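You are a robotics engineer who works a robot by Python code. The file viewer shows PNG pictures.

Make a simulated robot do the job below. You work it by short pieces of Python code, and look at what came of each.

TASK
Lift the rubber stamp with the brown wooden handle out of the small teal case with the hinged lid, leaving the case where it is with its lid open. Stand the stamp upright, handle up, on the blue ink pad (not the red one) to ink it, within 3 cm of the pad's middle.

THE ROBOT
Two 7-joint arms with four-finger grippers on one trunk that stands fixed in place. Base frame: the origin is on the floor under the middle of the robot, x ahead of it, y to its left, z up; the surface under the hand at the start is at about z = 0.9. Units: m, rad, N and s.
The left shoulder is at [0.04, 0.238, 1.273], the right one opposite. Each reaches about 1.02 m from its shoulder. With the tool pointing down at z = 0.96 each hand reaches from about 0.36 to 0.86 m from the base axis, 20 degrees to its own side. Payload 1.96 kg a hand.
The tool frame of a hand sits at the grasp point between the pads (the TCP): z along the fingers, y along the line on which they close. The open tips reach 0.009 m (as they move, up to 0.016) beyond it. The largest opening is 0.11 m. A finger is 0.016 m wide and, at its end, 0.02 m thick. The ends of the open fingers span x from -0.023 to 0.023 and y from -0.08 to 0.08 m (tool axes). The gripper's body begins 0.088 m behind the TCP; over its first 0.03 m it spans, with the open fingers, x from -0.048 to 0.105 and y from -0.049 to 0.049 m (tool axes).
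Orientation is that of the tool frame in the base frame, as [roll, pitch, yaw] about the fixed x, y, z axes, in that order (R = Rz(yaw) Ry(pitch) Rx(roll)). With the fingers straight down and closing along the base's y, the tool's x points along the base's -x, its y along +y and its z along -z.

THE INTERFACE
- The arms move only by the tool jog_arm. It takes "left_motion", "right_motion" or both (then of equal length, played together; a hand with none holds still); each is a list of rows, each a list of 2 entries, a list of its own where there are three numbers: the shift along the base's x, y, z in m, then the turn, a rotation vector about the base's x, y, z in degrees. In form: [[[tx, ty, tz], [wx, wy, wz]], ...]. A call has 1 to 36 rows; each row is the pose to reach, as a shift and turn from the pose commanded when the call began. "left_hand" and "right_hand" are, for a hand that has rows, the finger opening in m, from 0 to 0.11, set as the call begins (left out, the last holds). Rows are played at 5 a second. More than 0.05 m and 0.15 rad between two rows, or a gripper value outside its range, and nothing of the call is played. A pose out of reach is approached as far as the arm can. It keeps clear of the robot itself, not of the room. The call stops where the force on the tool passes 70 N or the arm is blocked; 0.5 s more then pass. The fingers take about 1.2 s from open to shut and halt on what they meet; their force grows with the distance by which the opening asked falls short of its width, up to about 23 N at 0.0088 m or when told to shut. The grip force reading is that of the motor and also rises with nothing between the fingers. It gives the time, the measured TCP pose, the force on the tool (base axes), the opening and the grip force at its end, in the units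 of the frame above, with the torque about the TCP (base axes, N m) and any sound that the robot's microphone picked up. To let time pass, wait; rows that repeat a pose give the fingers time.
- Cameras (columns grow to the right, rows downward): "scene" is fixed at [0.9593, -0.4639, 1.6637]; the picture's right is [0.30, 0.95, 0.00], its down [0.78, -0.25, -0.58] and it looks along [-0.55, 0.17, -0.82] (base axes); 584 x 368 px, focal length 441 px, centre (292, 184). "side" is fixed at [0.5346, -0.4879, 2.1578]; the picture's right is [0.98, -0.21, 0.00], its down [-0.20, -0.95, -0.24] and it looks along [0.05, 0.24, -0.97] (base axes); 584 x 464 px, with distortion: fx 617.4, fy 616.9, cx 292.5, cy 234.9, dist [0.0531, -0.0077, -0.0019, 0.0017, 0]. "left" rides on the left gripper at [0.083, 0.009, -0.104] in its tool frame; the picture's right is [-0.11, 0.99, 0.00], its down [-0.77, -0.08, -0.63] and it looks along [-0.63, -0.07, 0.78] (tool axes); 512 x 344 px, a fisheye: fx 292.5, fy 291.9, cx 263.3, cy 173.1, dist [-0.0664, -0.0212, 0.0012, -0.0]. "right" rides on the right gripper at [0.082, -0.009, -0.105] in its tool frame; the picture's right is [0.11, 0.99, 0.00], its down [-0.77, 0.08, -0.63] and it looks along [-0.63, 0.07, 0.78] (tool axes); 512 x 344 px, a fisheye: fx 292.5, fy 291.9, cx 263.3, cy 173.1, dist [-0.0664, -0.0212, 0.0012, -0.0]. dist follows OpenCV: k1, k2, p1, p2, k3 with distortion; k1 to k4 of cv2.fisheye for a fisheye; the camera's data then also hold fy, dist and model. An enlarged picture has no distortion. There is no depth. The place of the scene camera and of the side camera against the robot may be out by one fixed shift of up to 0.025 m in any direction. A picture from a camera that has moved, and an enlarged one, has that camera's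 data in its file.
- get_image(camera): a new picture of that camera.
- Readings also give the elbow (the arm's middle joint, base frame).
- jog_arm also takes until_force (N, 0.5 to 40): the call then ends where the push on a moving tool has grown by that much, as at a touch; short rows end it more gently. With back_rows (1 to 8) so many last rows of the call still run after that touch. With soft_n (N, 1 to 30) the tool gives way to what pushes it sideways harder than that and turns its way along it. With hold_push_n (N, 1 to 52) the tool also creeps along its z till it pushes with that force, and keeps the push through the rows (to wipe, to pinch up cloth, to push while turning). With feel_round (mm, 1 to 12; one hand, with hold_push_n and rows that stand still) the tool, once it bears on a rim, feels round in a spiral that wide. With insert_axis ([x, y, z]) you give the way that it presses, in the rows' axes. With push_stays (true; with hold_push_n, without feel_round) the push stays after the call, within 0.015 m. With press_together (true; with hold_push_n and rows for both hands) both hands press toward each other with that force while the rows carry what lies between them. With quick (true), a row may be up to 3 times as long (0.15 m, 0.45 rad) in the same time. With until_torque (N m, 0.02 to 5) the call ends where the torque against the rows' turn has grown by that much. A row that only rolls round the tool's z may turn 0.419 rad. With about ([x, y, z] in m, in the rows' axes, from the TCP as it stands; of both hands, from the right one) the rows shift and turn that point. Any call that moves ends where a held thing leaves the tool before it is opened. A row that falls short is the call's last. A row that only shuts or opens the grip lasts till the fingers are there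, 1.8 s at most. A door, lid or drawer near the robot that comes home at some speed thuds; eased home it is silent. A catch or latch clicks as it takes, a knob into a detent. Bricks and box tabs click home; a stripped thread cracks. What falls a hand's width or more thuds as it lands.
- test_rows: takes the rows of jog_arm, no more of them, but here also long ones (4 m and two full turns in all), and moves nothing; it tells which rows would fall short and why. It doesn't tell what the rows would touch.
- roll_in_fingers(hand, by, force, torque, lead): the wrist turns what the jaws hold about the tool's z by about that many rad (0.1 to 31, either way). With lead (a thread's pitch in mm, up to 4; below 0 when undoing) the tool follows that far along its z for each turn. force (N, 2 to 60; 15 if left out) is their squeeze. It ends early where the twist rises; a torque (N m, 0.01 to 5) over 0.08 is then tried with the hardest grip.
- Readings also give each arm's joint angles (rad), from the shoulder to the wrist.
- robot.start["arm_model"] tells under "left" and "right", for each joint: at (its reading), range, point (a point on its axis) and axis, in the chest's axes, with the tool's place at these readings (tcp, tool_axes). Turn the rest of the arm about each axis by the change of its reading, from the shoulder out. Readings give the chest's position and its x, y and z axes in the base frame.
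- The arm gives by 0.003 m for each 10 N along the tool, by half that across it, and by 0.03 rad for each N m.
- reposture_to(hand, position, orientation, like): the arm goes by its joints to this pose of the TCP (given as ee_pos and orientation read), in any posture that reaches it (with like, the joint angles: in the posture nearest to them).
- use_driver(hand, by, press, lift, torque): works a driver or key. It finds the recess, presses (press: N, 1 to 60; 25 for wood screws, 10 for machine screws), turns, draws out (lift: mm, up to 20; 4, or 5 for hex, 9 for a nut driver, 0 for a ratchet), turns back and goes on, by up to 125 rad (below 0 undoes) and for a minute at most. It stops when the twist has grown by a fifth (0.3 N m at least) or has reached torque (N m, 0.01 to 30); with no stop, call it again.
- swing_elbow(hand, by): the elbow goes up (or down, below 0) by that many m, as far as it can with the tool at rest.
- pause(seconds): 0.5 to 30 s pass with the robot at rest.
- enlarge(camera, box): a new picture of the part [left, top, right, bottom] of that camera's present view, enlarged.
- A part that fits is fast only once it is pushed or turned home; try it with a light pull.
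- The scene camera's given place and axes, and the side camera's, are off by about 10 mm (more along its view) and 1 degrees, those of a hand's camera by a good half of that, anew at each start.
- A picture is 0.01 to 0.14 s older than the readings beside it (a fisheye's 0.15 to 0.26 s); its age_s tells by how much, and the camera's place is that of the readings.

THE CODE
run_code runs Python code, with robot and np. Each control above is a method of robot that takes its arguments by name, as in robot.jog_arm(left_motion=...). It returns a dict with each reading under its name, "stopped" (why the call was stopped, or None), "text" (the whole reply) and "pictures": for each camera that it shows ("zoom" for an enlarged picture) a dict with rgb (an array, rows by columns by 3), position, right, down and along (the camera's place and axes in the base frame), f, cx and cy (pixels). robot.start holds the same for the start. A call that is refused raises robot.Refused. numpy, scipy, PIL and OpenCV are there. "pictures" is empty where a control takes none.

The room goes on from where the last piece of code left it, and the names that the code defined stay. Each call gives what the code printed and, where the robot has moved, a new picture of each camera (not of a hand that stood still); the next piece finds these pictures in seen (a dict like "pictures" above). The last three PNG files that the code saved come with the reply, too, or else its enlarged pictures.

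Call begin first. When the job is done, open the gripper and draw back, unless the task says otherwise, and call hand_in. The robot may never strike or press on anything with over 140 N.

Request:
begin()

```text
The code runs in /workdir/runs/start0.
t: 0.0
left_ee_pos: [0.4467, 0.0043, 1.1949]
left_orientation: [-3.141, -0.002, 2.661]
left_wrist_force: [-0.4, -0.5, -0.1]
left_torque: [0.02, 0.02, 0.02]
left_grip_width: 0.11
left_gripper_force: 0.1
left_joint angles: [1.993, 0.326, -1.658, 1.986, -1.726, 1.759, -2.545]
left_elbow: [0.4316, 0.349, 1.4422]
right_ee_pos: [0.3737, -0.5493, 1.1708]
right_orientation: [3.141, -0.001, 3.14]
right_wrist_force: [0.2, -0.4, -0.5]
right_torque: [-0.02, -0.01, 0.0]
right_grip_width: 0.1099
right_gripper_force: 0.1
right_joint angles: [1.752, -0.11, 1.389, 2.046, 0.632, 2.046, 0.49]
right_elbow: [0.4733, -0.2212, 1.3587]
chest position: [-0.0007, -0.0, 1.2736]
chest axes: [[1.0, 0.0, 0.0], [0.0, 1.0, 0.0], [0.0, 0.0, 1.0]]
at 0 s; pictures: scene, right, left, side
```

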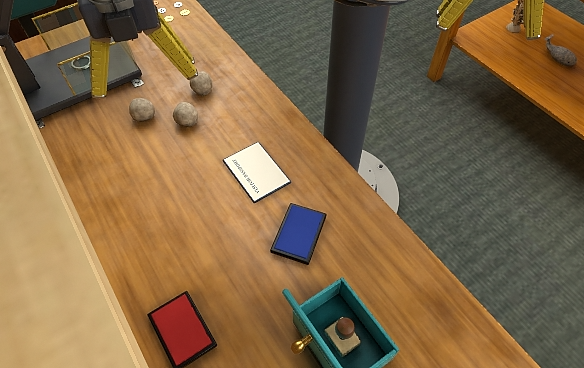

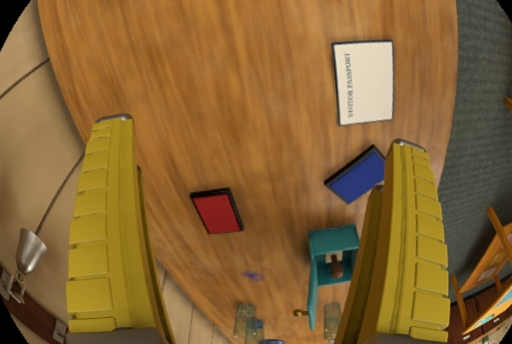

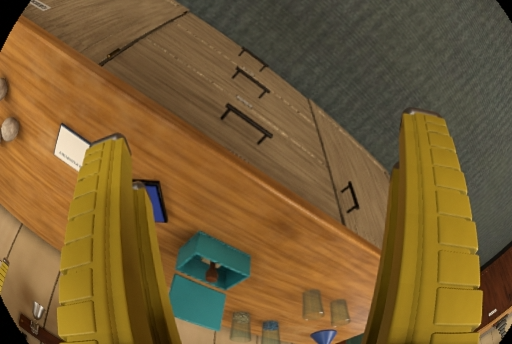

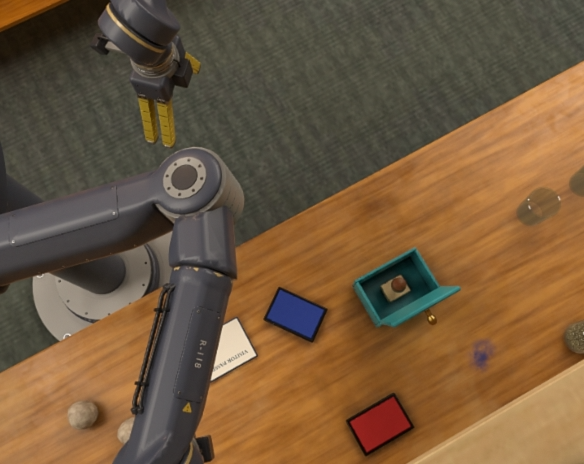

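```python
for k,p in robot.start['pictures'].items():
    print(k,{a:(np.round(b,4).tolist() if not isinstance(b,str) else b) for a,b in p.items() if a!='rgb'})
print(robot.start.keys())
print(robot.start['arm_model'])
a=robot.enlarge(camera='scene',box=[265,250,425,368])
b=robot.enlarge(camera='side',box=[340,230,480,340])
c=robot.enlarge(camera='right',box=[280,210,380,344])
for r in (a,b,c):
    print({k:(np.round(v,4).tolist() if not isinstance(v,str) else v) for k,v in r['pictures']['zoom'].items() if k!='rgb'}, r['pictures']['zoom']['rgb'].shape)
```

```text
scene {'position': [0.9593, -0.4639, 1.6637], 'right': [0.2999, 0.954, 0.0], 'down': [0.7797, -0.2451, -0.5761], 'along': [-0.5496, 0.1728, -0.8174], 'f': 440.7, 'cx': 292.0, 'cy': 184.0, 'age_s': 0.03}
right {'position': [0.2921, -0.5577, 1.2754], 'right': [-0.1049, 0.9945, -0.0006], 'down': [0.7718, 0.0818, 0.6306], 'along': [0.6272, 0.0657, -0.7762], 'f': 292.5, 'cx': 263.3, 'cy': 173.1, 'fy': 291.9, 'dist': [-0.0664, -0.0212, 0.0012, -0.0], 'model': 'fisheye', 'age_s': 0.213}
left {'position': [0.3767, 0.0515, 1.2982], 'right': [0.5546, 0.8321, -0.0008], 'down': [0.6469, -0.4305, 0.6295], 'along': [0.5235, -0.3496, -0.7771], 'f': 292.5, 'cx': 263.3, 'cy': 173.1, 'fy': 291.9, 'dist': [-0.0664, -0.0212, 0.0012, -0.0], 'model': 'fisheye', 'age_s': 0.24}
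side {'position': [0.5346, -0.4879, 2.1578], 'right': [0.9786, -0.2056, 0.0], 'down': [-0.1996, -0.9498, -0.2408], 'along': [0.0495, 0.2356, -0.9706], 'f': 617.4, 'cx': 292.5, 'cy': 234.9, 'fy': 616.9, 'dist': [0.0531, -0.0077, -0.0019, 0.0017, 0.0], 'model': 'radial', 'age_s': 0.038}
dict_keys(['stopped', 'text', 't', 'left_ee_pos', 'left_orientation', 'left_wrist_force', 'left_torque', 'left_grip_width', 'left_gripper_force', 'left_joint angles', 'left_elbow', 'right_ee_pos', 'right_orientation', 'right_wrist_force', 'right_torque', 'right_grip_width', 'right_gripper_force', 'right_joint angles', 'right_elbow', 'chest position', 'chest axes', 'pictures', 'arm_model'])
{'left': {'at': [1.99386, 0.32655, -1.65736, 1.98601, -1.72596, 1.75947, -2.54539], 'range': [[-1.15192, 2.96706], [-0.40143, 2.56563], [-2.56563, 2.56563], [0.03491, 2.51327], [-2.86234, 2.86234], [-2.86234, 2.86234], [-3.00197, 3.00197]], 'point': [[0.04, 0.1611, 0.0], [0.04, 0.2383, 0.0], [0.1547, 0.2809, 0.0516], [0.433, 0.3491, 0.1738], [0.4581, 0.2371, 0.1743], [0.4466, 0.0052, 0.1489], [0.4466, 0.0051, 0.0939]], 'axis': [[0.0, -1.0, 0.0], [-0.4106, 0.0, 0.9118], [-0.8636, -0.3208, -0.3889], [0.3838, 0.0819, -0.9198], [0.0492, 0.9928, 0.1089], [0.7622, 0.4112, 0.5], [-0.0002, 0.0007, 1.0]], 'slides': [False, False, False, False, False, False, False], 'tcp': [0.4466, 0.005, -0.079], 'tool_axes': [[-0.8869, 0.462, -0.0005], [0.462, 0.8869, -0.0005], [0.0002, -0.0007, -1.0]]}, 'right': {'at': [1.75144, -0.11013, 1.38911, 2.0457, 0.63146, 2.04622, 0.49096], 'range': [[-1.15192, 2.96706], [-0.40143, 2.56563], [-2.56563, 2.56563], [0.03491, 2.51327], [-2.86234, 2.86234], [-2.86234, 2.86234], [-3.00197, 3.00197]], 'point': [[0.04, -0.1611, 0.0], [0.04, -0.2383, 0.0], [0.1698, -0.2237, 0.0237], [0.4751, -0.222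, 0.0856], [0.4631, -0.3346, 0.1041], [0.374, -0.5494, 0.126], [0.374, -0.5495, 0.071]], 'axis': [[0.0, -1.0, 0.0], [0.1797, 0.0, -0.9837], [0.9778, 0.1099, 0.1786], [0.1963, -0.1796, -0.964], [-0.3813, -0.9197, 0.0937], [0.4083, -0.764, -0.4996], [0.0, -0.0007, -1.0]], 'slides': [False, False, False, False, False, False, False], 'tcp': [0.374, -0.5496, -0.1019], 'tool_axes': [[-1.0, 0.0, 0.0], [0.0, 1.0, -0.0007], [0.0, -0.0007, -1.0]]}}
{'position': [0.9593, -0.4639, 1.6637], 'right': [0.2999, 0.954, 0.0], 'down': [0.7797, -0.2451, -0.5761], 'along': [-0.5496, 0.1728, -0.8174], 'f': 1374.3, 'cx': 126.7, 'cy': -205.8, 'age_s': 0.03} (368, 584, 3)
{'position': [0.5346, -0.4879, 2.1578], 'right': [0.9786, -0.2056, 0.0], 'down': [-0.1996, -0.9498, -0.2408], 'along': [0.0495, 0.2356, -0.9706], 'f': 2594.5, 'cx': -199.1, 'cy': 20.4, 'age_s': 0.038} (462, 584, 3)
{'position': [0.2921, -0.5577, 1.2754], 'right': [-0.1049, 0.9945, -0.0006], 'down': [0.7718, 0.0818, 0.6306], 'along': [0.6272, 0.0657, -0.7762], 'f': 816.5, 'cx': 22.5, 'cy': -104.2, 'age_s': 0.213} (512, 512, 3)
at 0 s; pictures: 002_zoom.png, 003_zoom.png, 004_zoom.png
```

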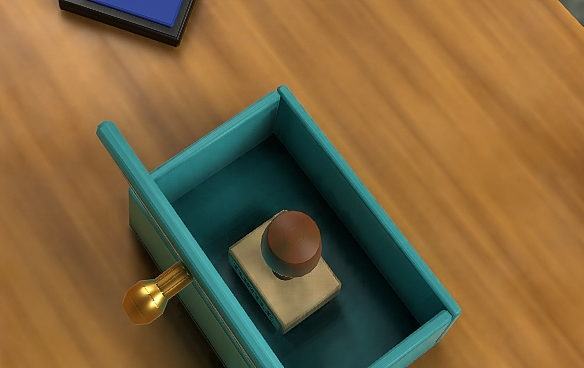

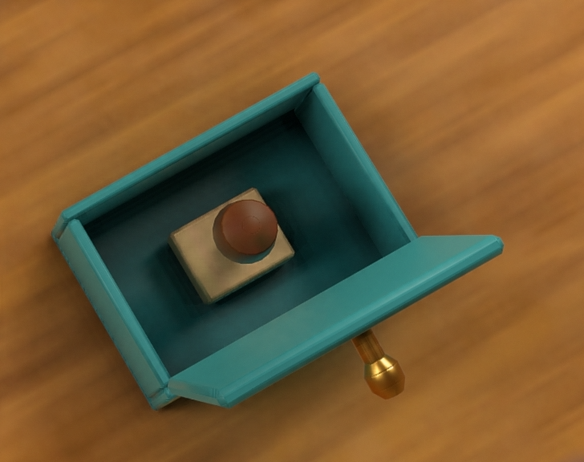

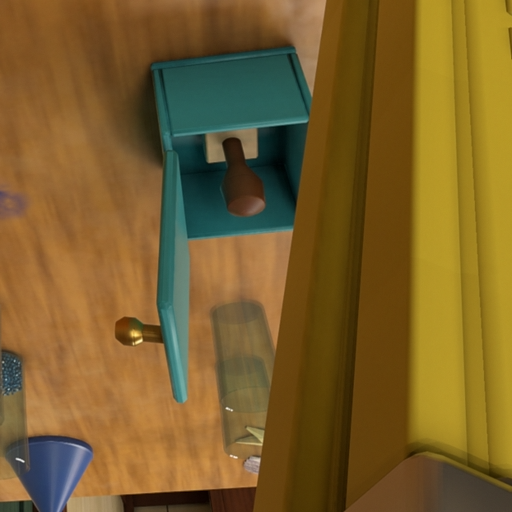

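```python
import cv2
from PIL import Image
from scipy.spatial.transform import Rotation as Rot
def ray(p,u,v):
    K=np.array([[p['f'],0,p['cx']],[0,p.get('fy',p['f']),p['cy']],[0,0,1.]])
    pt=np.array([[[u,v]]],float)
    m=p.get('model')
    if m=='fisheye': x,y=cv2.fisheye.undistortPoints(pt,K,np.array(p['dist'],float))[0,0]
    elif m=='radial': x,y=cv2.undistortPoints(pt,K,np.array(p['dist'],float))[0,0]
    else: x,y=(u-p['cx'])/p['f'],(v-p['cy'])/p['f']
    d=x*np.array(p['right'])+y*np.array(p['down'])+np.array(p['along'])
    return np.array(p['position'],float),d/np.linalg.norm(d)
def onz(p,u,v,z):
    o,d=ray(p,u,v); return o+d*(z-o[2])/d[2]
def tri(*obs):
    A=np.zeros((3,3));b=np.zeros(3);rs=[ray(*o) for o in obs]
    for o,d in rs:
        M=np.eye(3)-np.outer(d,d);A+=M;b+=M@o
    x=np.linalg.solve(A,b)
    return np.round(x,4),[round(float(np.linalg.norm(np.cross(x-o,d))),4) for o,d in rs]
def proj(p,X):
    X=np.atleast_2d(np.array(X,float))-np.array(p['position'])
    C=X@np.array([p['right'],p['down'],p['along']]).T
    K=np.array([[p['f'],0,p['cx']],[0,p.get('fy',p['f']),p['cy']],[0,0,1.]])
    m=p.get('model')
    if m=='fisheye': return cv2.fisheye.projectPoints(C[None],np.zeros(3),np.zeros(3),K,np.array(p['dist'],float))[0][0]
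    return cv2.projectPoints(C,np.zeros(3),np.zeros(3),K,np.array(p.get('dist',[0]*5),float))[0][:,0]
A_,B_,C_=[r['pictures']['zoom'] for r in (a,b,c)]
S=robot.start['pictures']
print('knob',tri((A_,293,241),(B_,248,227),(C_,245,195)), tri((A_,293,241),(B_,248,227)), tri((B_,248,227),(C_,245,195)))
print('far left corner',tri((A_,283,89),(B_,58,228),(C_,313,119)))
print('far right corner',tri((A_,459,312),(B_,316,76)))
print('lid top left',tri((A_,104,126),(B_,226,401),(C_,165,304)))
print('lid top right',tri((B_,500,243),(C_,180,398)))
print('brass',tri((A_,143,303),(B_,385,378),(C_,128,331)))
print('blue',tri((S['scene'],299,232),(S['side'],295.5,314),(S['right'],358,175)))
print('red',tri((S['scene'],182,328),(S['side'],380,424),(S['right'],217,212)))
print('base corners',tri((A_,231,249),(B_,210,302)),tri((A_,286,331),(B_,294,254)),tri((A_,340,286),(B_,256,188)),tri((A_,285,209),(B_,171,235)))
```

```text
knob (array([ 0.7816, -0.3372,  0.972 ]), [0.0166, 0.0048, 0.0158]) (array([ 0.779 , -0.3294,  0.9711]), [0.0092, 0.0092]) (array([ 0.7796, -0.3462,  0.9724]), [0.008, 0.008])
far left corner (array([ 0.7003, -0.3147,  0.965 ]), [0.0201, 0.0099, 0.0158])
far right corner (array([ 0.8321, -0.2632,  0.9601]), [0.0109, 0.0109])
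lid top left (array([ 0.733 , -0.4187,  1.0705]), [0.0154, 0.0035, 0.0143])
lid top right (array([ 0.8615, -0.3873,  1.0703]), [0.008, 0.008])
brass (array([ 0.806 , -0.4233,  1.0532]), [0.0147, 0.0046, 0.0148])
blue (array([ 0.5723, -0.3464,  0.9109]), [0.0205, 0.0023, 0.02])
red (array([ 0.6838, -0.587 ,  0.9128]), [0.0145, 0.0014, 0.0144])
base corners (array([ 0.7614, -0.354 ,  0.9255]), [0.0102, 0.0102]) (array([ 0.8079, -0.3397,  0.9194]), [0.0097, 0.0097]) (array([ 0.7967, -0.306 ,  0.9276]), [0.0097, 0.0097]) (array([ 0.7507, -0.3194,  0.9292]), [0.0101, 0.0101])
at 0 s; pictures: none, as the robot has not moved
```

```python
def Rof(o): return Rot.from_euler('xyz',o)
cur={'p':np.array(robot.start['right_ee_pos']),'R':Rof(robot.start['right_orientation'])}
last=robot.start
def Rdown(yaw_deg):
    return Rot.from_euler('z',yaw_deg,degrees=True)*Rot.from_matrix(np.diag([-1.,1,-1]))
def rows_to(p,R,step=0.025,astep=0.09,minn=2,hold=0):
    dp=np.array(p)-cur['p']; dr=(R*cur['R'].inv()).as_rotvec()
    n=int(max(minn,np.ceil(np.linalg.norm(dp)/step),np.ceil(np.linalg.norm(dr)/astep)))
    rows=[[(dp*i/n).tolist(),np.degrees(dr*i/n).tolist()] for i in range(1,n+1)]
    return rows+[rows[-1]]*hold
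def show(r):
    print('stopped',r['stopped'],'t',r['t'],'pos',r['right_ee_pos'],'ori',r['right_orientation'],'F',r['right_wrist_force'],'T',r['right_torque'],'w',r['right_grip_width'],'gf',r['right_gripper_force'],'elbow',r['right_elbow'],'q',r['right_joint angles'])
def go(p,R=None,hand=None,step=0.025,astep=0.09,hold=0,minn=2,**kw):
    global last
    if R is None: R=cur['R']
    rows=rows_to(p,R,step,astep,minn,hold)
    if hand is not None: kw['right_hand']=hand
    r=robot.jog_arm(right_motion=rows,**kw)
    last=r
    if r['stopped'] or np.linalg.norm(np.array(r['right_ee_pos'])-p)>0.004:
        print(r['text'])
        cur['p']=np.array(r['right_ee_pos']);cur['R']=Rof(r['right_orientation'])
    else:
        cur['p']=np.array(p,float);cur['R']=R
    show(r);return r
r=go([0.56,-0.36,1.15],Rdown(15))
print(r['text'])
V={}
V[1]=robot.get_image(camera='right')['pictures']['right']
```

```text
stopped None t 4.2 pos [0.5603, -0.3601, 1.1505] ori [-3.138, 0.0, -2.881] F [0.1, 0.3, -0.3] T [0.03, 0.01, -0.02] w 0.1099 gf 0.2 elbow [0.3683, -0.121, 1.5451] q [2.314, -0.312, 2.396, 1.806, 0.562, 1.173, 1.581]
t: 4.2
left_ee_pos: [0.4469, 0.0042, 1.1949]
left_orientation: [-3.141, -0.002, 2.661]
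left_wrist_force: [0.3, -0.1, 0.1]
left_torque: [0.0, 0.0, 0.01]
left_grip_width: 0.11
left_gripper_force: 0.0
left_joint angles: [1.995, 0.326, -1.658, 1.986, -1.726, 1.759, -2.545]
left_elbow: [0.4316, 0.349, 1.4422]
right_ee_pos: [0.5603, -0.3601, 1.1505]
right_orientation: [-3.138, 0.0, -2.881]
right_wrist_force: [0.1, 0.3, -0.3]
right_torque: [0.03, 0.01, -0.02]
right_grip_width: 0.1099
right_gripper_force: 0.2
right_joint angles: [2.314, -0.312, 2.396, 1.806, 0.562, 1.173, 1.581]
right_elbow: [0.3683, -0.121, 1.5451]
right joints allow a turn about the tool's z of: [0.0, -4.712]
chest position: [-0.0006, -0.0, 1.2736]
chest axes: [[1.0, 0.0, -0.0001], [0.0, 1.0, 0.0], [0.0001, 0.0, 1.0]]
at 4 s; pictures: scene, right, side
```

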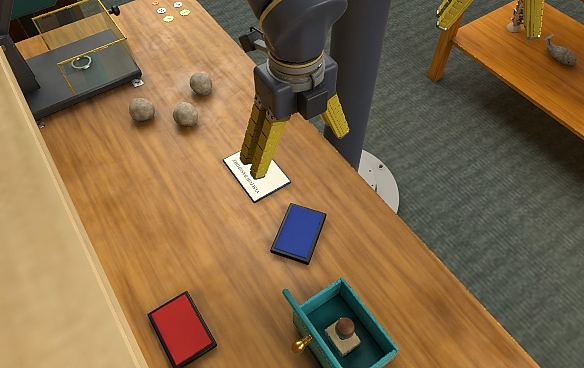

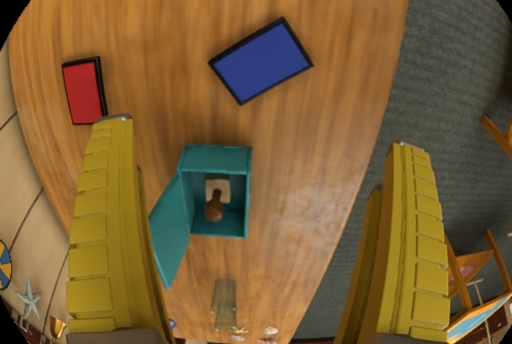

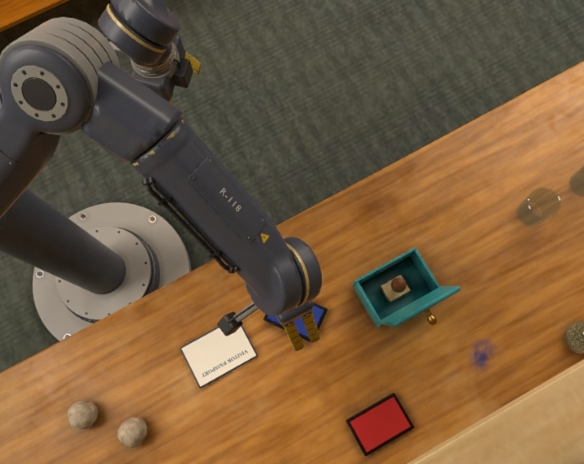

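```python
def zoom(box,cam='right'):
    return robot.enlarge(camera=cam,box=box)['pictures']['zoom']
def zoom_at(X,half=60,cam='right'):
    p=robot.get_image(camera=cam)['pictures'][cam]
    u,v=proj(p,X)[0]; H,W=p['rgb'].shape[:2]
    u=min(max(u,half),W-half);v=min(max(v,half),H-half)
    return zoom([int(u-half),int(v-half),int(u+half),int(v+half)],cam)
def save(p,name): Image.fromarray(np.array(p['rgb'],np.uint8)).save(name)
Z={};P={}
Z[1]=zoom([135,135,290,290]);P[1]=zoom([200,5,320,125])
save(Z[1],'z1.png');save(P[1],'p1.png')
```

```text
at 4 s; pictures: z1.png, p1.png
```

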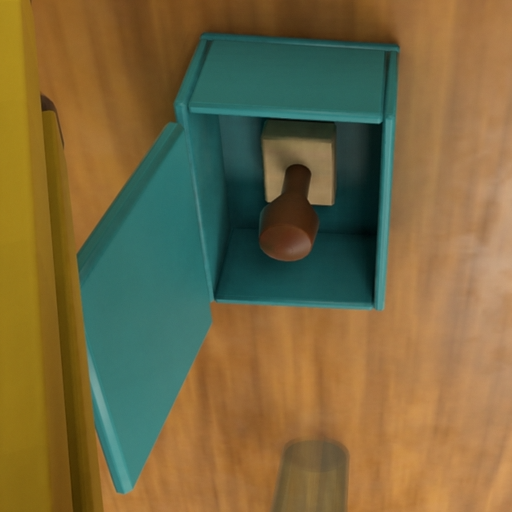

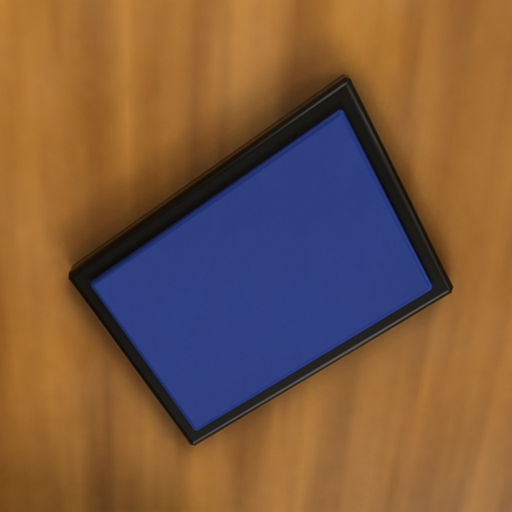

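```python
r=go([0.73,-0.30,1.14],Rdown(15))
Z[2]=zoom_at([0.78,-0.36,0.99],95)
save(Z[2],'z2.png')
```

```text
stopped None t 6.3 pos [0.7299, -0.3004, 1.1394] ori [-3.139, 0.0, -2.881] F [-1.1, -0.7, -1.1] T [0.0, 0.02, 0.03] w 0.1099 gf 0.0 elbow [0.4342, -0.1427, 1.451] q [2.051, -0.271, 2.354, 1.141, 0.412, 1.497, 1.883]
at 6 s; pictures: scene, right, side, z2.png
```

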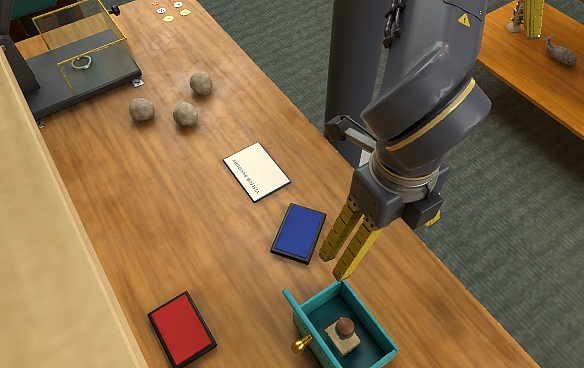

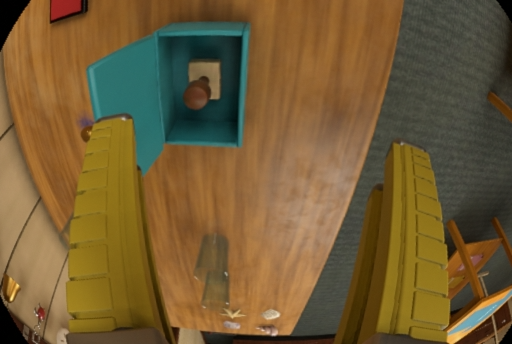

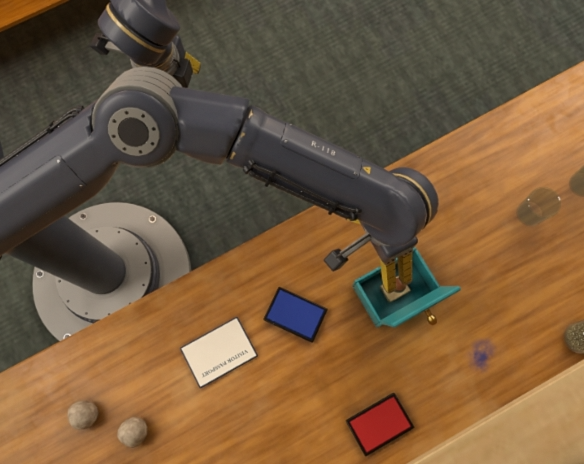

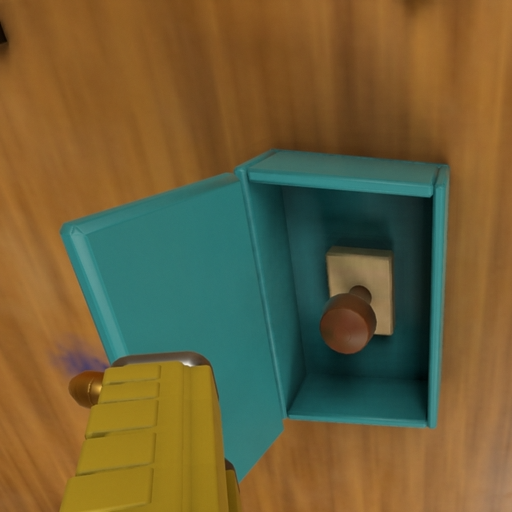

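```python
pairs={'rim near-lid':((180,104),(241,169)),'rim near-front':((392,116),(444,190)),'rim far-front':((381,305),(433,424)),'rim far-lid':((213,299),(285,416)),
'knobtop':((287,243),(346,331)),'base far-front':((334,205),(393,334)),'base near-front':((335,123),(392,254)),'base near-lid':((265,121),(329,250)),'bottom near front':((398,46),(447,166)),'bottom near lid':((203,35),(276,151)),'lid near top':((77,262),(68,232))}
for k,(u,v) in pairs.items(): print(k,tri((Z[1],*u),(Z[2],*v)))
for z in (0.91,0.915,0.92):
    c=np.array([onz(P[1],*q,z) for q in [(91,285),(341,109),(433,289),(197,431)]]);print(z,c.round(4).tolist(),c.mean(0))
def test(p,R):
    rows=rows_to(p,R,step=0.1,astep=0.3)
    r=robot.test_rows(right_motion=rows);print(r['text'])
for yaw in (15,105,-75):
    print(yaw);test([0.78,-0.35,1.10],Rdown(yaw));test([0.78,-0.35,0.965],Rdown(yaw))
```

```text
rim near-lid (array([ 0.7326, -0.4126,  0.9662]), [0.0005, 0.0005])
rim near-front (array([ 0.7081, -0.3228,  0.9625]), [0.0006, 0.0006])
rim far-front (array([ 0.8348, -0.2855,  0.9638]), [0.0016, 0.0016])
rim far-lid (array([ 0.8593, -0.3725,  0.9672]), [0.0016, 0.0016])
knobtop (array([ 0.784 , -0.3488,  0.983 ]), [0.001, 0.001])
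base far-front (array([ 0.8009, -0.3252,  0.9328]), [0.0011, 0.0011])
base near-front (array([ 0.761 , -0.3389,  0.9142]), [0.0014, 0.0014])
base near-lid (array([ 0.7712, -0.3739,  0.9166]), [0.0016, 0.0016])
bottom near front (array([ 0.7067, -0.3233,  0.9084]), [0.0015, 0.0015])
bottom near lid (array([ 0.7338, -0.4136,  0.9097]), [0.0003, 0.0003])
lid near top (array([ 0.7413, -0.4302,  1.0592]), [0.0053, 0.0053])
0.91 [[0.605, -0.4092, 0.91], [0.5259, -0.3507, 0.91], [0.564, -0.2996, 0.91], [0.6426, -0.3585, 0.91]] [ 0.58437768 -0.35452414  0.91      ]
0.915 [[0.6032, -0.409, 0.915], [0.5252, -0.3513, 0.915], [0.5629, -0.3009, 0.915], [0.6403, -0.359, 0.915]] [ 0.58291253 -0.35503598  0.915     ]
0.92 [[0.6015, -0.4087, 0.92], [0.5246, -0.3519, 0.92], [0.5617, -0.3022, 0.92], [0.638, -0.3594, 0.92]] [ 0.58144739 -0.35554781  0.92      ]
15
every row is in reach
every row is in reach
105
every row is in reach
every row is in reach
-75
every row is in reach
right hand would fall short: row 6 (row 6: joint 7 at its end (1 is at the shoulder); short by 0.015 m and 0.122 rad; another posture of the arm reaches the last pose)
at 6 s; pictures: scene, side
```

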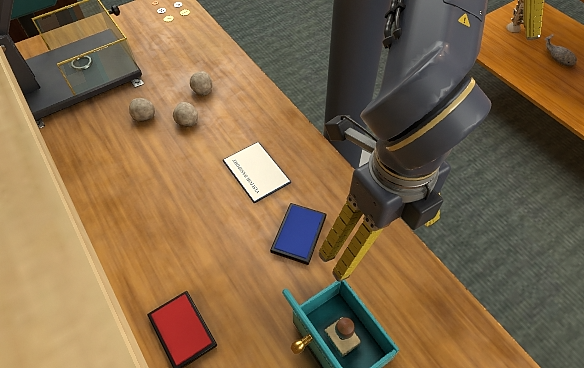

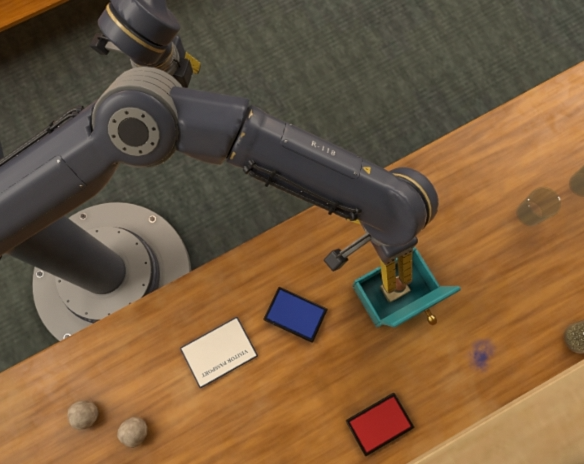

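```python
def test_path(ps,quiet=False):
    rows=[]
    for p,R in ps:
        rows.append([(np.array(p)-cur['p']).tolist(),np.degrees((R*cur['R'].inv()).as_rotvec()).tolist()])
    r=robot.test_rows(right_motion=rows);return r['text']
for yaw in (-55,-62,-68,-73.5):
    print(yaw,test_path([([0.73,-0.30,1.14],Rdown(yaw)),([0.784,-0.349,1.12],Rdown(yaw)),([0.784,-0.349,1.04],Rdown(yaw)),([0.784,-0.349,0.96],Rdown(yaw))]))
```

```text
-55 every row is in reach
-62 right hand would fall short: row 1 (row 1: the arm would meet the other arm; short by 0.0 m and 0.105 rad; another posture of the arm reaches the last pose)
-68 right hand would fall short: row 1, 4 (row 1: the arm would meet the other arm; short by 0.0 m and 0.209 rad; another posture of the arm reaches the last pose)
-73.5 right hand would fall short: row 1, 3, 4 (row 1: the arm would meet the other arm; short by 0.0 m and 0.314 rad; another posture of the arm reaches the last pose)
at 6 s; pictures: scene, side
```

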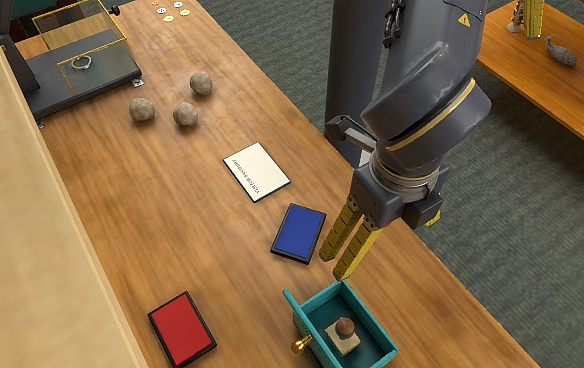

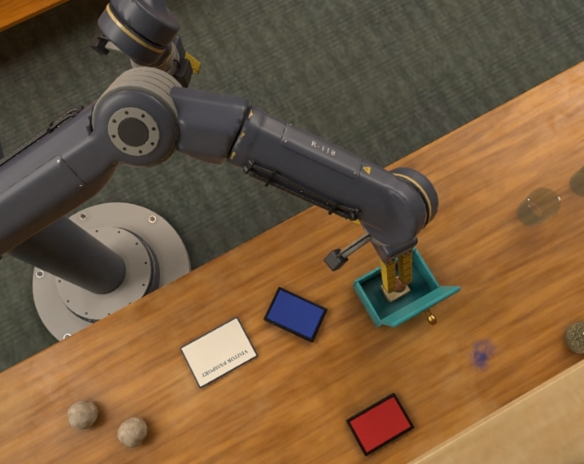

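```python
from scipy.optimize import least_squares
AM=robot.start['arm_model']; CH=np.array([-0.0006,0,1.2736])
def fk(q,side='right'):
    m=AM[side];R=np.eye(3);t=np.zeros(3);pts=[]
    for i in range(7):
        a=np.array(m['axis'][i]);a/=np.linalg.norm(a);p=np.array(m['point'][i])
        pts.append(R@p+t+CH)
        Ri=Rot.from_rotvec(a*(q[i]-m['at'][i])).as_matrix()
        t=t+R@(p-Ri@p);R=R@Ri
    return R@np.array(m['tcp'])+t+CH,Rot.from_matrix(R@np.array(m['tool_axes']).T),np.array(pts)
print(fk(last['right_joint angles'])[0],fk(last['right_joint angles'])[1].as_euler('xyz'))
rg=np.array(AM['right']['range'])
def ik(p,R,q0,w=1e-3):
    def f(q):
        a,b,_=fk(q);return np.r_[a-p,0.3*(b*R.inv()).as_rotvec(),w*(q-q0)]
    s=least_squares(f,np.clip(q0,rg[:,0]+1e-3,rg[:,1]-1e-3),bounds=(rg[:,0],rg[:,1]),max_nfev=60)
    return s.x,np.linalg.norm(s.fun[:6])
rng=np.random.default_rng(0);sol=[]
for i in range(70):
    q,e=ik(np.array([0.784,-0.349,0.965]),Rdown(-73.5),rng.uniform(rg[:,0],rg[:,1]))
    if e<1e-3: sol.append(q)
for q in sorted(sol,key=lambda q:q[2]): print(q.round(2),fk(q)[2][3].round(2),round(np.min(np.minimum(q-rg[:,0],rg[:,1]-q)),2))
```

```text
[ 0.72942073 -0.30063599  1.14140219] [-3.13822794e+00 -7.94634325e-04 -2.88070635e+00]
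[ 1.74  0.33 -2.57  0.75 -1.07  1.33 -2.11] [ 0.46 -0.37  1.32] 0.0
[ 1.66  0.41 -2.21  0.75 -1.47  1.47 -2.07] [ 0.46 -0.39  1.29] 0.35
[ 1.66  0.41 -2.2   0.75 -1.48  1.47 -2.07] [ 0.46 -0.39  1.29] 0.36
[ 1.65  0.42 -2.19  0.74  2.5  -1.48  1.93] [ 0.46 -0.39  1.29] 0.37
[ 1.61  0.44 -2.05  0.75 -1.65  1.54 -2.07] [ 0.45 -0.4   1.28] 0.52
[ 1.6   0.44 -2.03  0.74  2.38 -1.55  1.99] [ 0.45 -0.4   1.27] 0.48
[ 1.6   0.44 -2.02  0.74  2.38 -1.55  1.99] [ 0.45 -0.4   1.27] 0.48
[ 1.58  0.45 -1.93  0.74  2.32 -1.59  2.01] [ 0.45 -0.4   1.26] 0.55
[ 1.5   0.47 -1.68  0.74  2.15 -1.71  2.08] [ 0.45 -0.41  1.24] 0.71
[ 1.48  0.47 -1.62  0.74  2.12 -1.74  2.09] [ 0.45 -0.41  1.23] 0.71
[ 1.47  0.47 -1.58  0.74  2.1  -1.76  2.1 ] [ 0.45 -0.41  1.23] 0.71
[ 1.46  0.47 -1.56  0.75 -2.15  1.77 -2.13] [ 0.45 -0.41  1.23] 0.71
[ 1.45  0.47 -1.54  0.75 -2.18  1.78 -2.14] [ 0.45 -0.41  1.23] 0.69
[ 1.33  0.45 -1.16  0.74 -2.59  1.97 -2.26] [ 0.44 -0.4   1.19] 0.28
[ 1.3   0.43 -1.05  0.75 -2.71  2.03 -2.31] [ 0.44 -0.4   1.18] 0.15
[ 1.21  0.36 -0.69  0.74  1.56 -2.2   2.21] [ 0.44 -0.38  1.15] 0.66
[ 1.21  0.36 -0.67  0.74  1.55 -2.21  2.21] [ 0.44 -0.37  1.15] 0.65
[ 1.2   0.35 -0.62  0.74  1.52 -2.23  2.21] [ 0.44 -0.37  1.14] 0.63
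[ 1.16  0.28 -0.4   0.74  2.79  2.32 -2.66] [ 0.44 -0.35  1.13] 0.08
[ 1.16  0.28 -0.37  0.74  1.33 -2.33  2.18] [ 0.44 -0.35  1.13] 0.53
[ 1.13  0.16 -0.02  0.74  1.   -2.41  2.09] [ 0.45 -0.31  1.12] 0.46
[ 1.14  0.12  0.11  0.74  2.18  2.41 -2.94] [ 0.45 -0.29  1.12] 0.06
[ 1.16  0.04  0.36  0.74  0.56 -2.37  1.89] [ 0.46 -0.27  1.12] 0.44
[ 1.16  0.03  0.39  0.74  0.52 -2.36  1.87] [ 0.46 -0.26  1.13] 0.43
[ 1.23 -0.08  0.78  0.74  0.01 -2.21  1.63] [ 0.46 -0.23  1.15] 0.32
[ 1.24 -0.09  0.8   0.74 -0.01 -2.2   1.62] [ 0.47 -0.22  1.15] 0.32
[ 1.38 -0.17  1.3   0.74 -0.64 -1.93  1.36] [ 0.47 -0.2   1.2 ] 0.24
[ 1.44 -0.18  1.49  0.74  1.13  1.83 -3.  ] [ 0.48 -0.19  1.22] 0.0
[ 1.54 -0.17  1.82  0.74 -1.24 -1.65  1.22] [ 0.48 -0.2   1.25] 0.23
[ 1.62 -0.14  2.08  0.74 -1.54 -1.52  1.19] [ 0.48 -0.21  1.28] 0.26
[ 1.7  -0.07  2.4   0.74 -1.92 -1.38  1.22] [ 0.48 -0.23  1.31] 0.17
[ 1.73 -0.04  2.51  0.74  0.33  1.34 -2.65] [ 0.48 -0.24  1.32] 0.06
[ 1.74 -0.03  2.57  0.75 -2.13 -1.32  1.26] [ 0.48 -0.24  1.32] 0.0
[ 1.74 -0.03  2.57  0.74 -2.13 -1.32  1.26] [ 0.48 -0.24  1.32] 0.0
at 6 s; pictures: none, as the robot has not moved
```

```python
rows=[[[-0.03*i/8,0.22*i/8,0],[0,0,0]] for i in range(1,9)]
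print(robot.test_rows(left_motion=rows)['text'])
r=robot.jog_arm(left_motion=rows);print(r['stopped'],r['left_ee_pos'],r['left_elbow'])
r=go([0.70,-0.31,1.16])
print(r['text'].split('\n')[-4:])
def test_seq(ps):
    # dense rows with accumulated turn about z
    rows=[[(np.array(p)-cur['p']).tolist(),[0,0,y-15]] for p,y in ps]
    return robot.test_rows(right_motion=rows)['text']
ps=[([0.70,-0.31,1.16],y) for y in (60,105,150,195,240,270,286.5)]+[([0.784,-0.349,z],286.5) for z in (1.14,1.08,1.02,0.96,1.12)]
print(test_seq(ps))
```

```text
every row is in reach
None [0.4167, 0.2253, 1.1935] [0.3131, 0.5551, 1.4205]
stopped None t 9.1 pos [0.7005, -0.3099, 1.1615] ori [-3.141, 0.008, -2.879] F [-0.4, -0.8, 0.9] T [0.05, -0.03, 0.0] w 0.1099 gf 0.1 elbow [0.4188, -0.1323, 1.4845] q [2.133, -0.29, 2.372, 1.279, 0.421, 1.45, 1.831]
['right_elbow: [0.4188, -0.1323, 1.4845]', "right joints allow a turn about the tool's z of: [1.396, -4.887]", 'chest position: [-0.0008, -0.0, 1.2736]', 'chest axes: [[1.0, 0.0, 0.0001], [0.0, 1.0, 0.0], [-0.0001, 0.0, 1.0]]']
every row is in reach
at 9 s; pictures: scene, right, left, side
```

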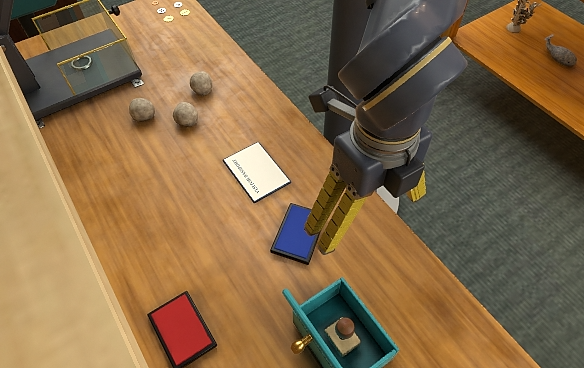

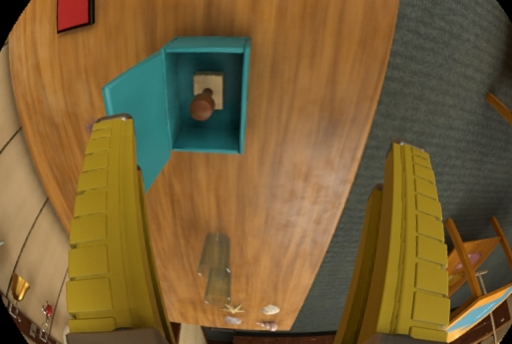

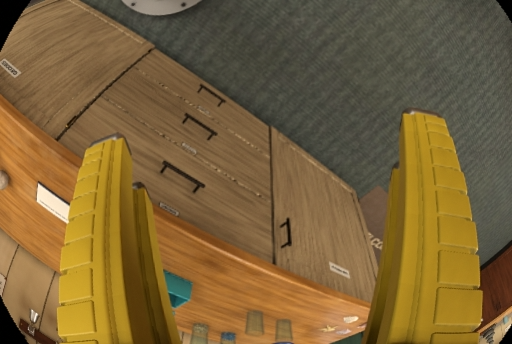

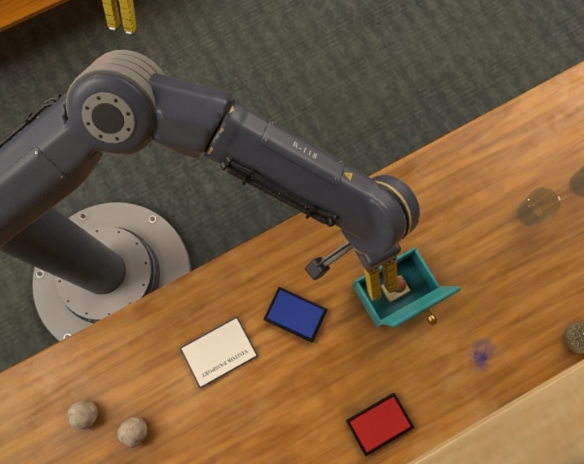

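```python
r=go([0.70,-0.31,1.16],Rdown(105),astep=0.14)
r=go([0.70,-0.31,1.16],Rdown(195),astep=0.14,hold=1)
P[2]=zoom_at([0.583,-0.355,0.915],60);save(P[2],'p2.png')
r=go([0.75,-0.33,1.14],Rdown(240),astep=0.14)
r=go([0.778,-0.330,1.13],Rdown(286.5),astep=0.14,hold=1)
Z[3]=zoom_at([0.784,-0.349,0.97],85);save(Z[3],'z3.png')
```

```text
stopped None t 12.0 pos [0.7009, -0.3102, 1.1612] ori [3.142, 0.001, -1.308] F [1.1, -0.6, 0.4] T [-0.02, -0.01, -0.03] w 0.1099 gf 0.1 elbow [0.4159, -0.1409, 1.4889] q [2.145, -0.269, 2.416, 1.271, 0.382, 1.435, 0.288]
stopped None t 14.8 pos [0.7011, -0.3105, 1.1599] ori [3.141, 0.002, 0.268] F [0.5, 0.2, -0.2] T [0.02, -0.01, -0.03] w 0.1099 gf 0.1 elbow [0.4176, -0.1419, 1.4855] q [2.145, -0.271, 2.414, 1.271, 0.379, 1.435, -1.285]
stopped None t 16.4 pos [0.7501, -0.3314, 1.1408] ori [-3.138, 0.004, 1.05] F [-0.1, 0.3, -0.5] T [0.02, 0.05, -0.01] w 0.1099 gf 0.1 elbow [0.4522, -0.1703, 1.429] q [1.984, -0.204, 2.285, 0.997, 0.4, 1.592, -2.077]
stopped None t 18.2 pos [0.7792, -0.3315, 1.1302] ori [-3.138, 0.002, 1.859] F [-0.7, -0.1, 0.0] T [-0.02, -0.02, 0.02] w 0.1099 gf 0.0 elbow [0.4636, -0.1999, 1.4067] q [1.927, -0.138, 2.321, 0.813, 0.33, 1.635, -2.805]
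at 18 s; pictures: scene, right, side, p2.png, z3.png
```

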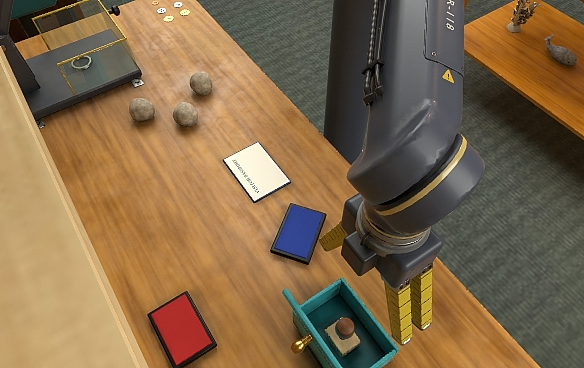

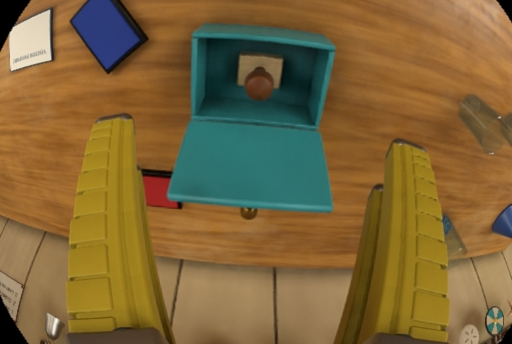

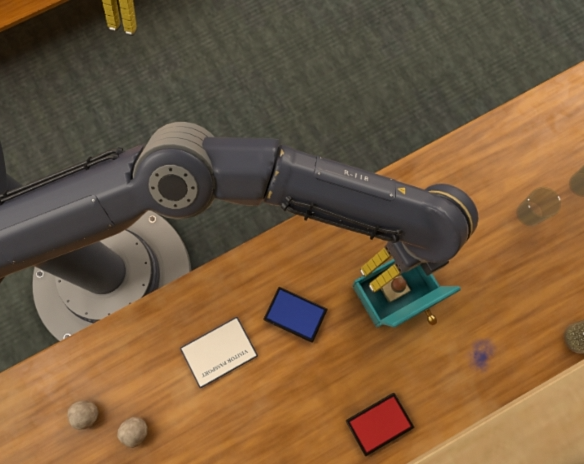

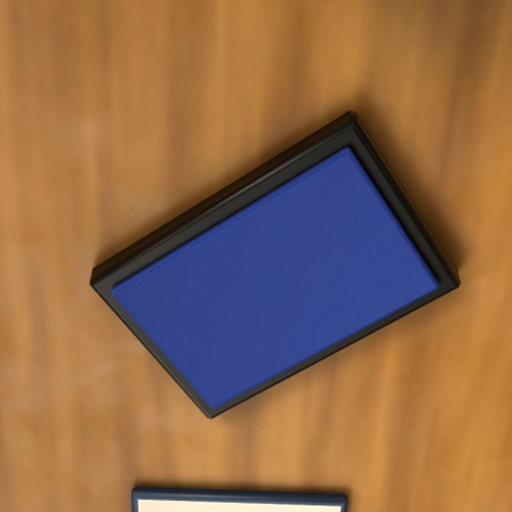

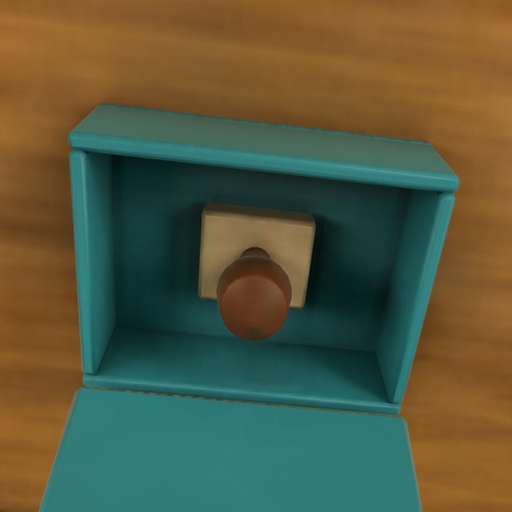

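```python
F3=seen['right']
print('knob top',tri((Z[1],287,243),(Z[2],346,331),(Z[3],254,308)))
print('knob mid',tri((Z[1],289,226),(Z[2],348,323),(Z[3],254,295)))
print('neck',tri((Z[1],298,176),(Z[2],360,296),(Z[3],255,259)))
print('base nl',tri((Z[3],200,297),(Z[2],329,250)),'nf',tri((Z[3],204,211),(Z[2],392,254)),'ff',tri((Z[3],315,223),(Z[2],393,334),(Z[1],334,205)))
print('rim',tri((Z[3],74,141),(Z[2],444,190),(Z[1],392,116)),tri((Z[3],456,183),(Z[2],433,424),(Z[1],381,305)),tri((Z[3],86,381),(Z[2],241,169),(Z[1],180,104)),tri((Z[3],398,408),(Z[2],285,416),(Z[1],213,299)))
print('lid',tri((F3,169,196),(Z[2],68,232)),tri((F3,331,208),(Z[1],124,487)))
pc=[tri((P[1],*u),(P[2],*v)) for u,v in [((91,285),(440,287)),((341,109),(212,408)),((433,289),(112,291)),((197,431),(349,147))]]
print(pc,np.mean([x[0] for x in pc],0))
r=go([0.778,-0.330,1.10],hand=0.046,hold=6)
Z[4]=zoom([150,10,370,230]);save(Z[4],'z4.png')
```

```text
knob top (array([ 0.7827, -0.349 ,  0.9847]), [0.0013, 0.001, 0.0005])
knob mid (array([ 0.783 , -0.3494,  0.9734]), [0.0012, 0.0017, 0.0006])
neck (array([ 0.7826, -0.3491,  0.9373]), [0.0005, 0.0016, 0.0011])
base nl (array([ 0.7662, -0.3734,  0.9334]), [0.0005, 0.0005]) nf (array([ 0.756 , -0.3398,  0.9314]), [0.0003, 0.0003]) ff (array([ 0.7994, -0.3256,  0.9349]), [0.0005, 0.0011, 0.0014])
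rim (array([ 0.7066, -0.324 ,  0.9661]), [0.0016, 0.0011, 0.0016]) (array([ 0.8336, -0.2863,  0.9654]), [0.001, 0.0011, 0.0021]) (array([ 0.7322, -0.4126,  0.9671]), [0.0003, 0.0005, 0.0006]) (array([ 0.8585, -0.3726,  0.9683]), [0.0006, 0.0013, 0.002])
lid (array([ 0.7371, -0.427 ,  1.0722]), [0.0015, 0.0015]) (array([ 0.8621, -0.3875,  1.072 ]), [0.0003, 0.0003])
[(array([ 0.6024, -0.411 ,  0.9203]), [0.0026, 0.0026]), (array([ 0.5253, -0.355 ,  0.9227]), [0.003, 0.003]), (array([ 0.5615, -0.306 ,  0.9244]), [0.0027, 0.0027]), (array([ 0.6384, -0.3613,  0.9207]), [0.002, 0.002])] [ 0.5819   -0.358325  0.922025]
stopped None t 19.8 pos [0.7779, -0.3293, 1.1008] ori [-3.136, 0.001, 1.857] F [0.1, -0.9, -0.4] T [0.01, -0.04, 0.02] w 0.0475 gf 3.3 elbow [0.4635, -0.1996, 1.3914] q [1.894, -0.143, 2.327, 0.836, 0.37, 1.578, -2.793]
at 20 s; pictures: scene, right, side, z4.png
```

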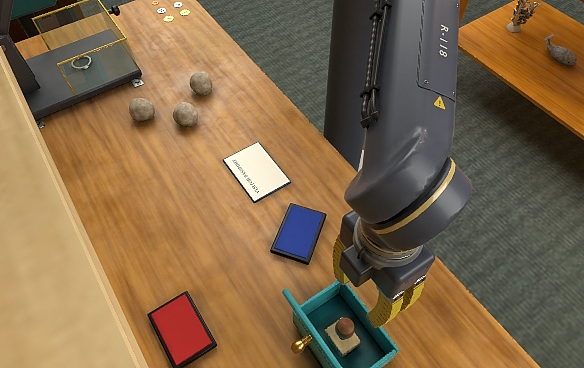

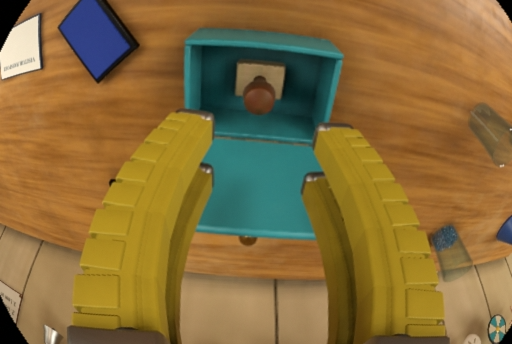

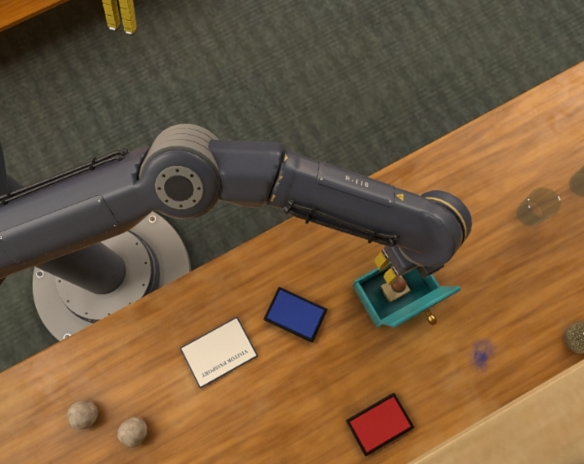

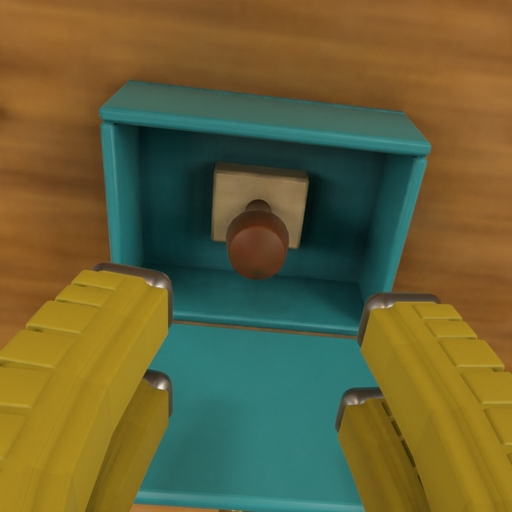

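```python
K=np.array([0.783,-0.349,0.974])
for k,w in ((3,74),(4,63),(2,56),(1,59)):
    d=(K-np.array(Z[k]['position']))@np.array(Z[k]['along']);print(k,w*d/Z[k]['f'])
print(tri((Z[1],289,226),(Z[2],348,323),(Z[3],254,295),(Z[4],258,244)))
r=go([0.783,-0.349,1.09],step=0.01)
r=go([0.783,-0.349,1.02],step=0.01,until_force=4)
Z[5]=zoom([150,30,370,250]);save(Z[5],'z5.png')
save(zoom([265,230,445,368],'scene'),'s5.png')
print(proj(Z[5],[K,K+[0,0,0.011],[0.7826,-0.3491,0.9373],r['right_ee_pos']]))
```

```text
3 0.027884685237084216
4 0.02809926046297998
2 0.029614823239305067
1 0.02857942563671312
(array([ 0.7832, -0.3494,  0.9732]), [0.0012, 0.0016, 0.0008, 0.0003])
stopped None t 20.8 pos [0.7825, -0.35, 1.0896] ori [-3.136, 0.001, 1.857] F [-0.7, 0.1, 0.2] T [0.02, -0.03, -0.03] w 0.0475 gf 2.9 elbow [0.4688, -0.2168, 1.3799] q [1.862, -0.101, 2.321, 0.78, 0.363, 1.588, -2.798]
stopped None t 24.0 pos [0.7835, -0.3494, 1.0202] ori [-3.136, 0.002, 1.857] F [0.4, -1.0, 0.5] T [-0.01, 0.0, 0.0] w 0.0475 gf 3.2 elbow [0.4796, -0.2207, 1.3388] q [1.773, -0.099, 2.334, 0.782, 0.44, 1.473, -2.763]
[[261.83260725 239.33839161]
 [261.55772382 258.39244909]
 [261.40819184 187.48989064]
 [261.75991745 337.59405386]]
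at 24 s; pictures: scene, right, side, z5.png, s5.png
```

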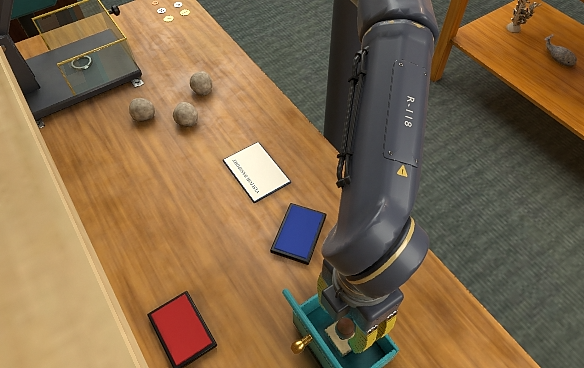

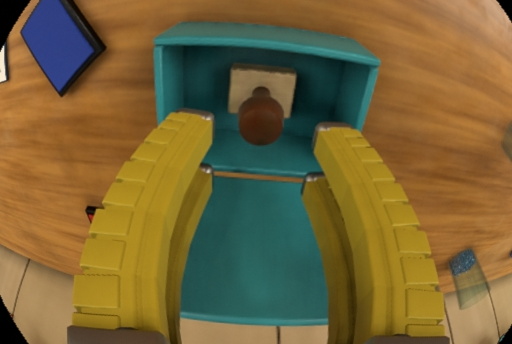

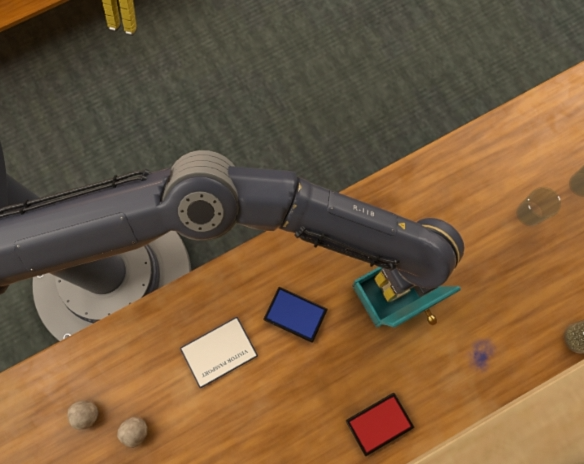

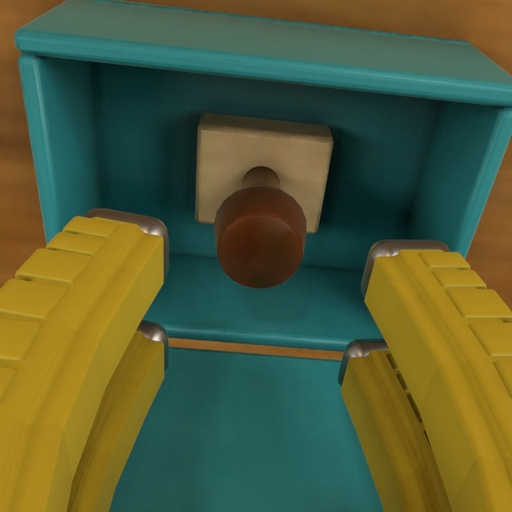

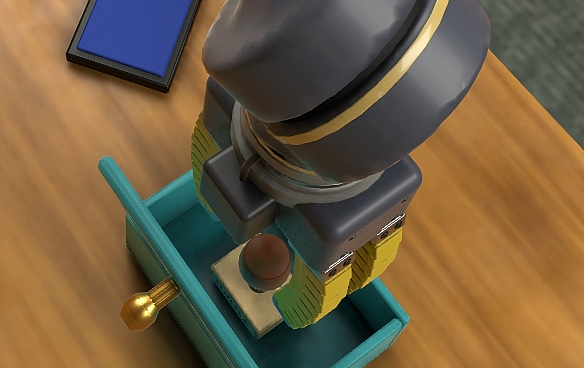

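```python
def toolpt(r,x): return np.array(r['right_ee_pos'])+Rof(r['right_orientation']).apply(x)
for zt in (0.006,0.012):
    print(zt,proj(Z[5],toolpt(r,[[sx,sy,zt] for sx in (0.023,0.007,-0.007,-0.023) for sy in (-0.024,0.024)])).round(0).tolist())
r=go([0.783,-0.349,0.974],step=0.005,until_force=3)
Z[6]=zoom([160,50,360,250]);save(Z[6],'z6.png')
save(zoom([265,230,445,368],'scene'),'s6.png')
print(proj(Z[6],[K,r['right_ee_pos']]))
```

```text
0.006 [[162.0, 228.0], [380.0, 249.0], [163.0, 290.0], [365.0, 307.0], [163.0, 336.0], [353.0, 352.0], [163.0, 383.0], [341.0, 397.0]]
0.012 [[166.0, 216.0], [376.0, 236.0], [166.0, 276.0], [361.0, 293.0], [166.0, 322.0], [350.0, 337.0], [166.0, 368.0], [338.0, 382.0]]
stopped None t 26.5 pos [0.7824, -0.3486, 0.9727] ori [-3.136, 0.001, 1.857] F [-0.8, 1.1, 0.0] T [0.04, -0.01, 0.0] w 0.0475 gf 3.4 elbow [0.4815, -0.2201, 1.3027] q [1.696, -0.099, 2.302, 0.756, 0.513, 1.429, -2.752]
[[259.17323285 315.43570055]
 [257.23964706 309.11107994]]
at 26 s; pictures: scene, right, side, z6.png, s6.png
```

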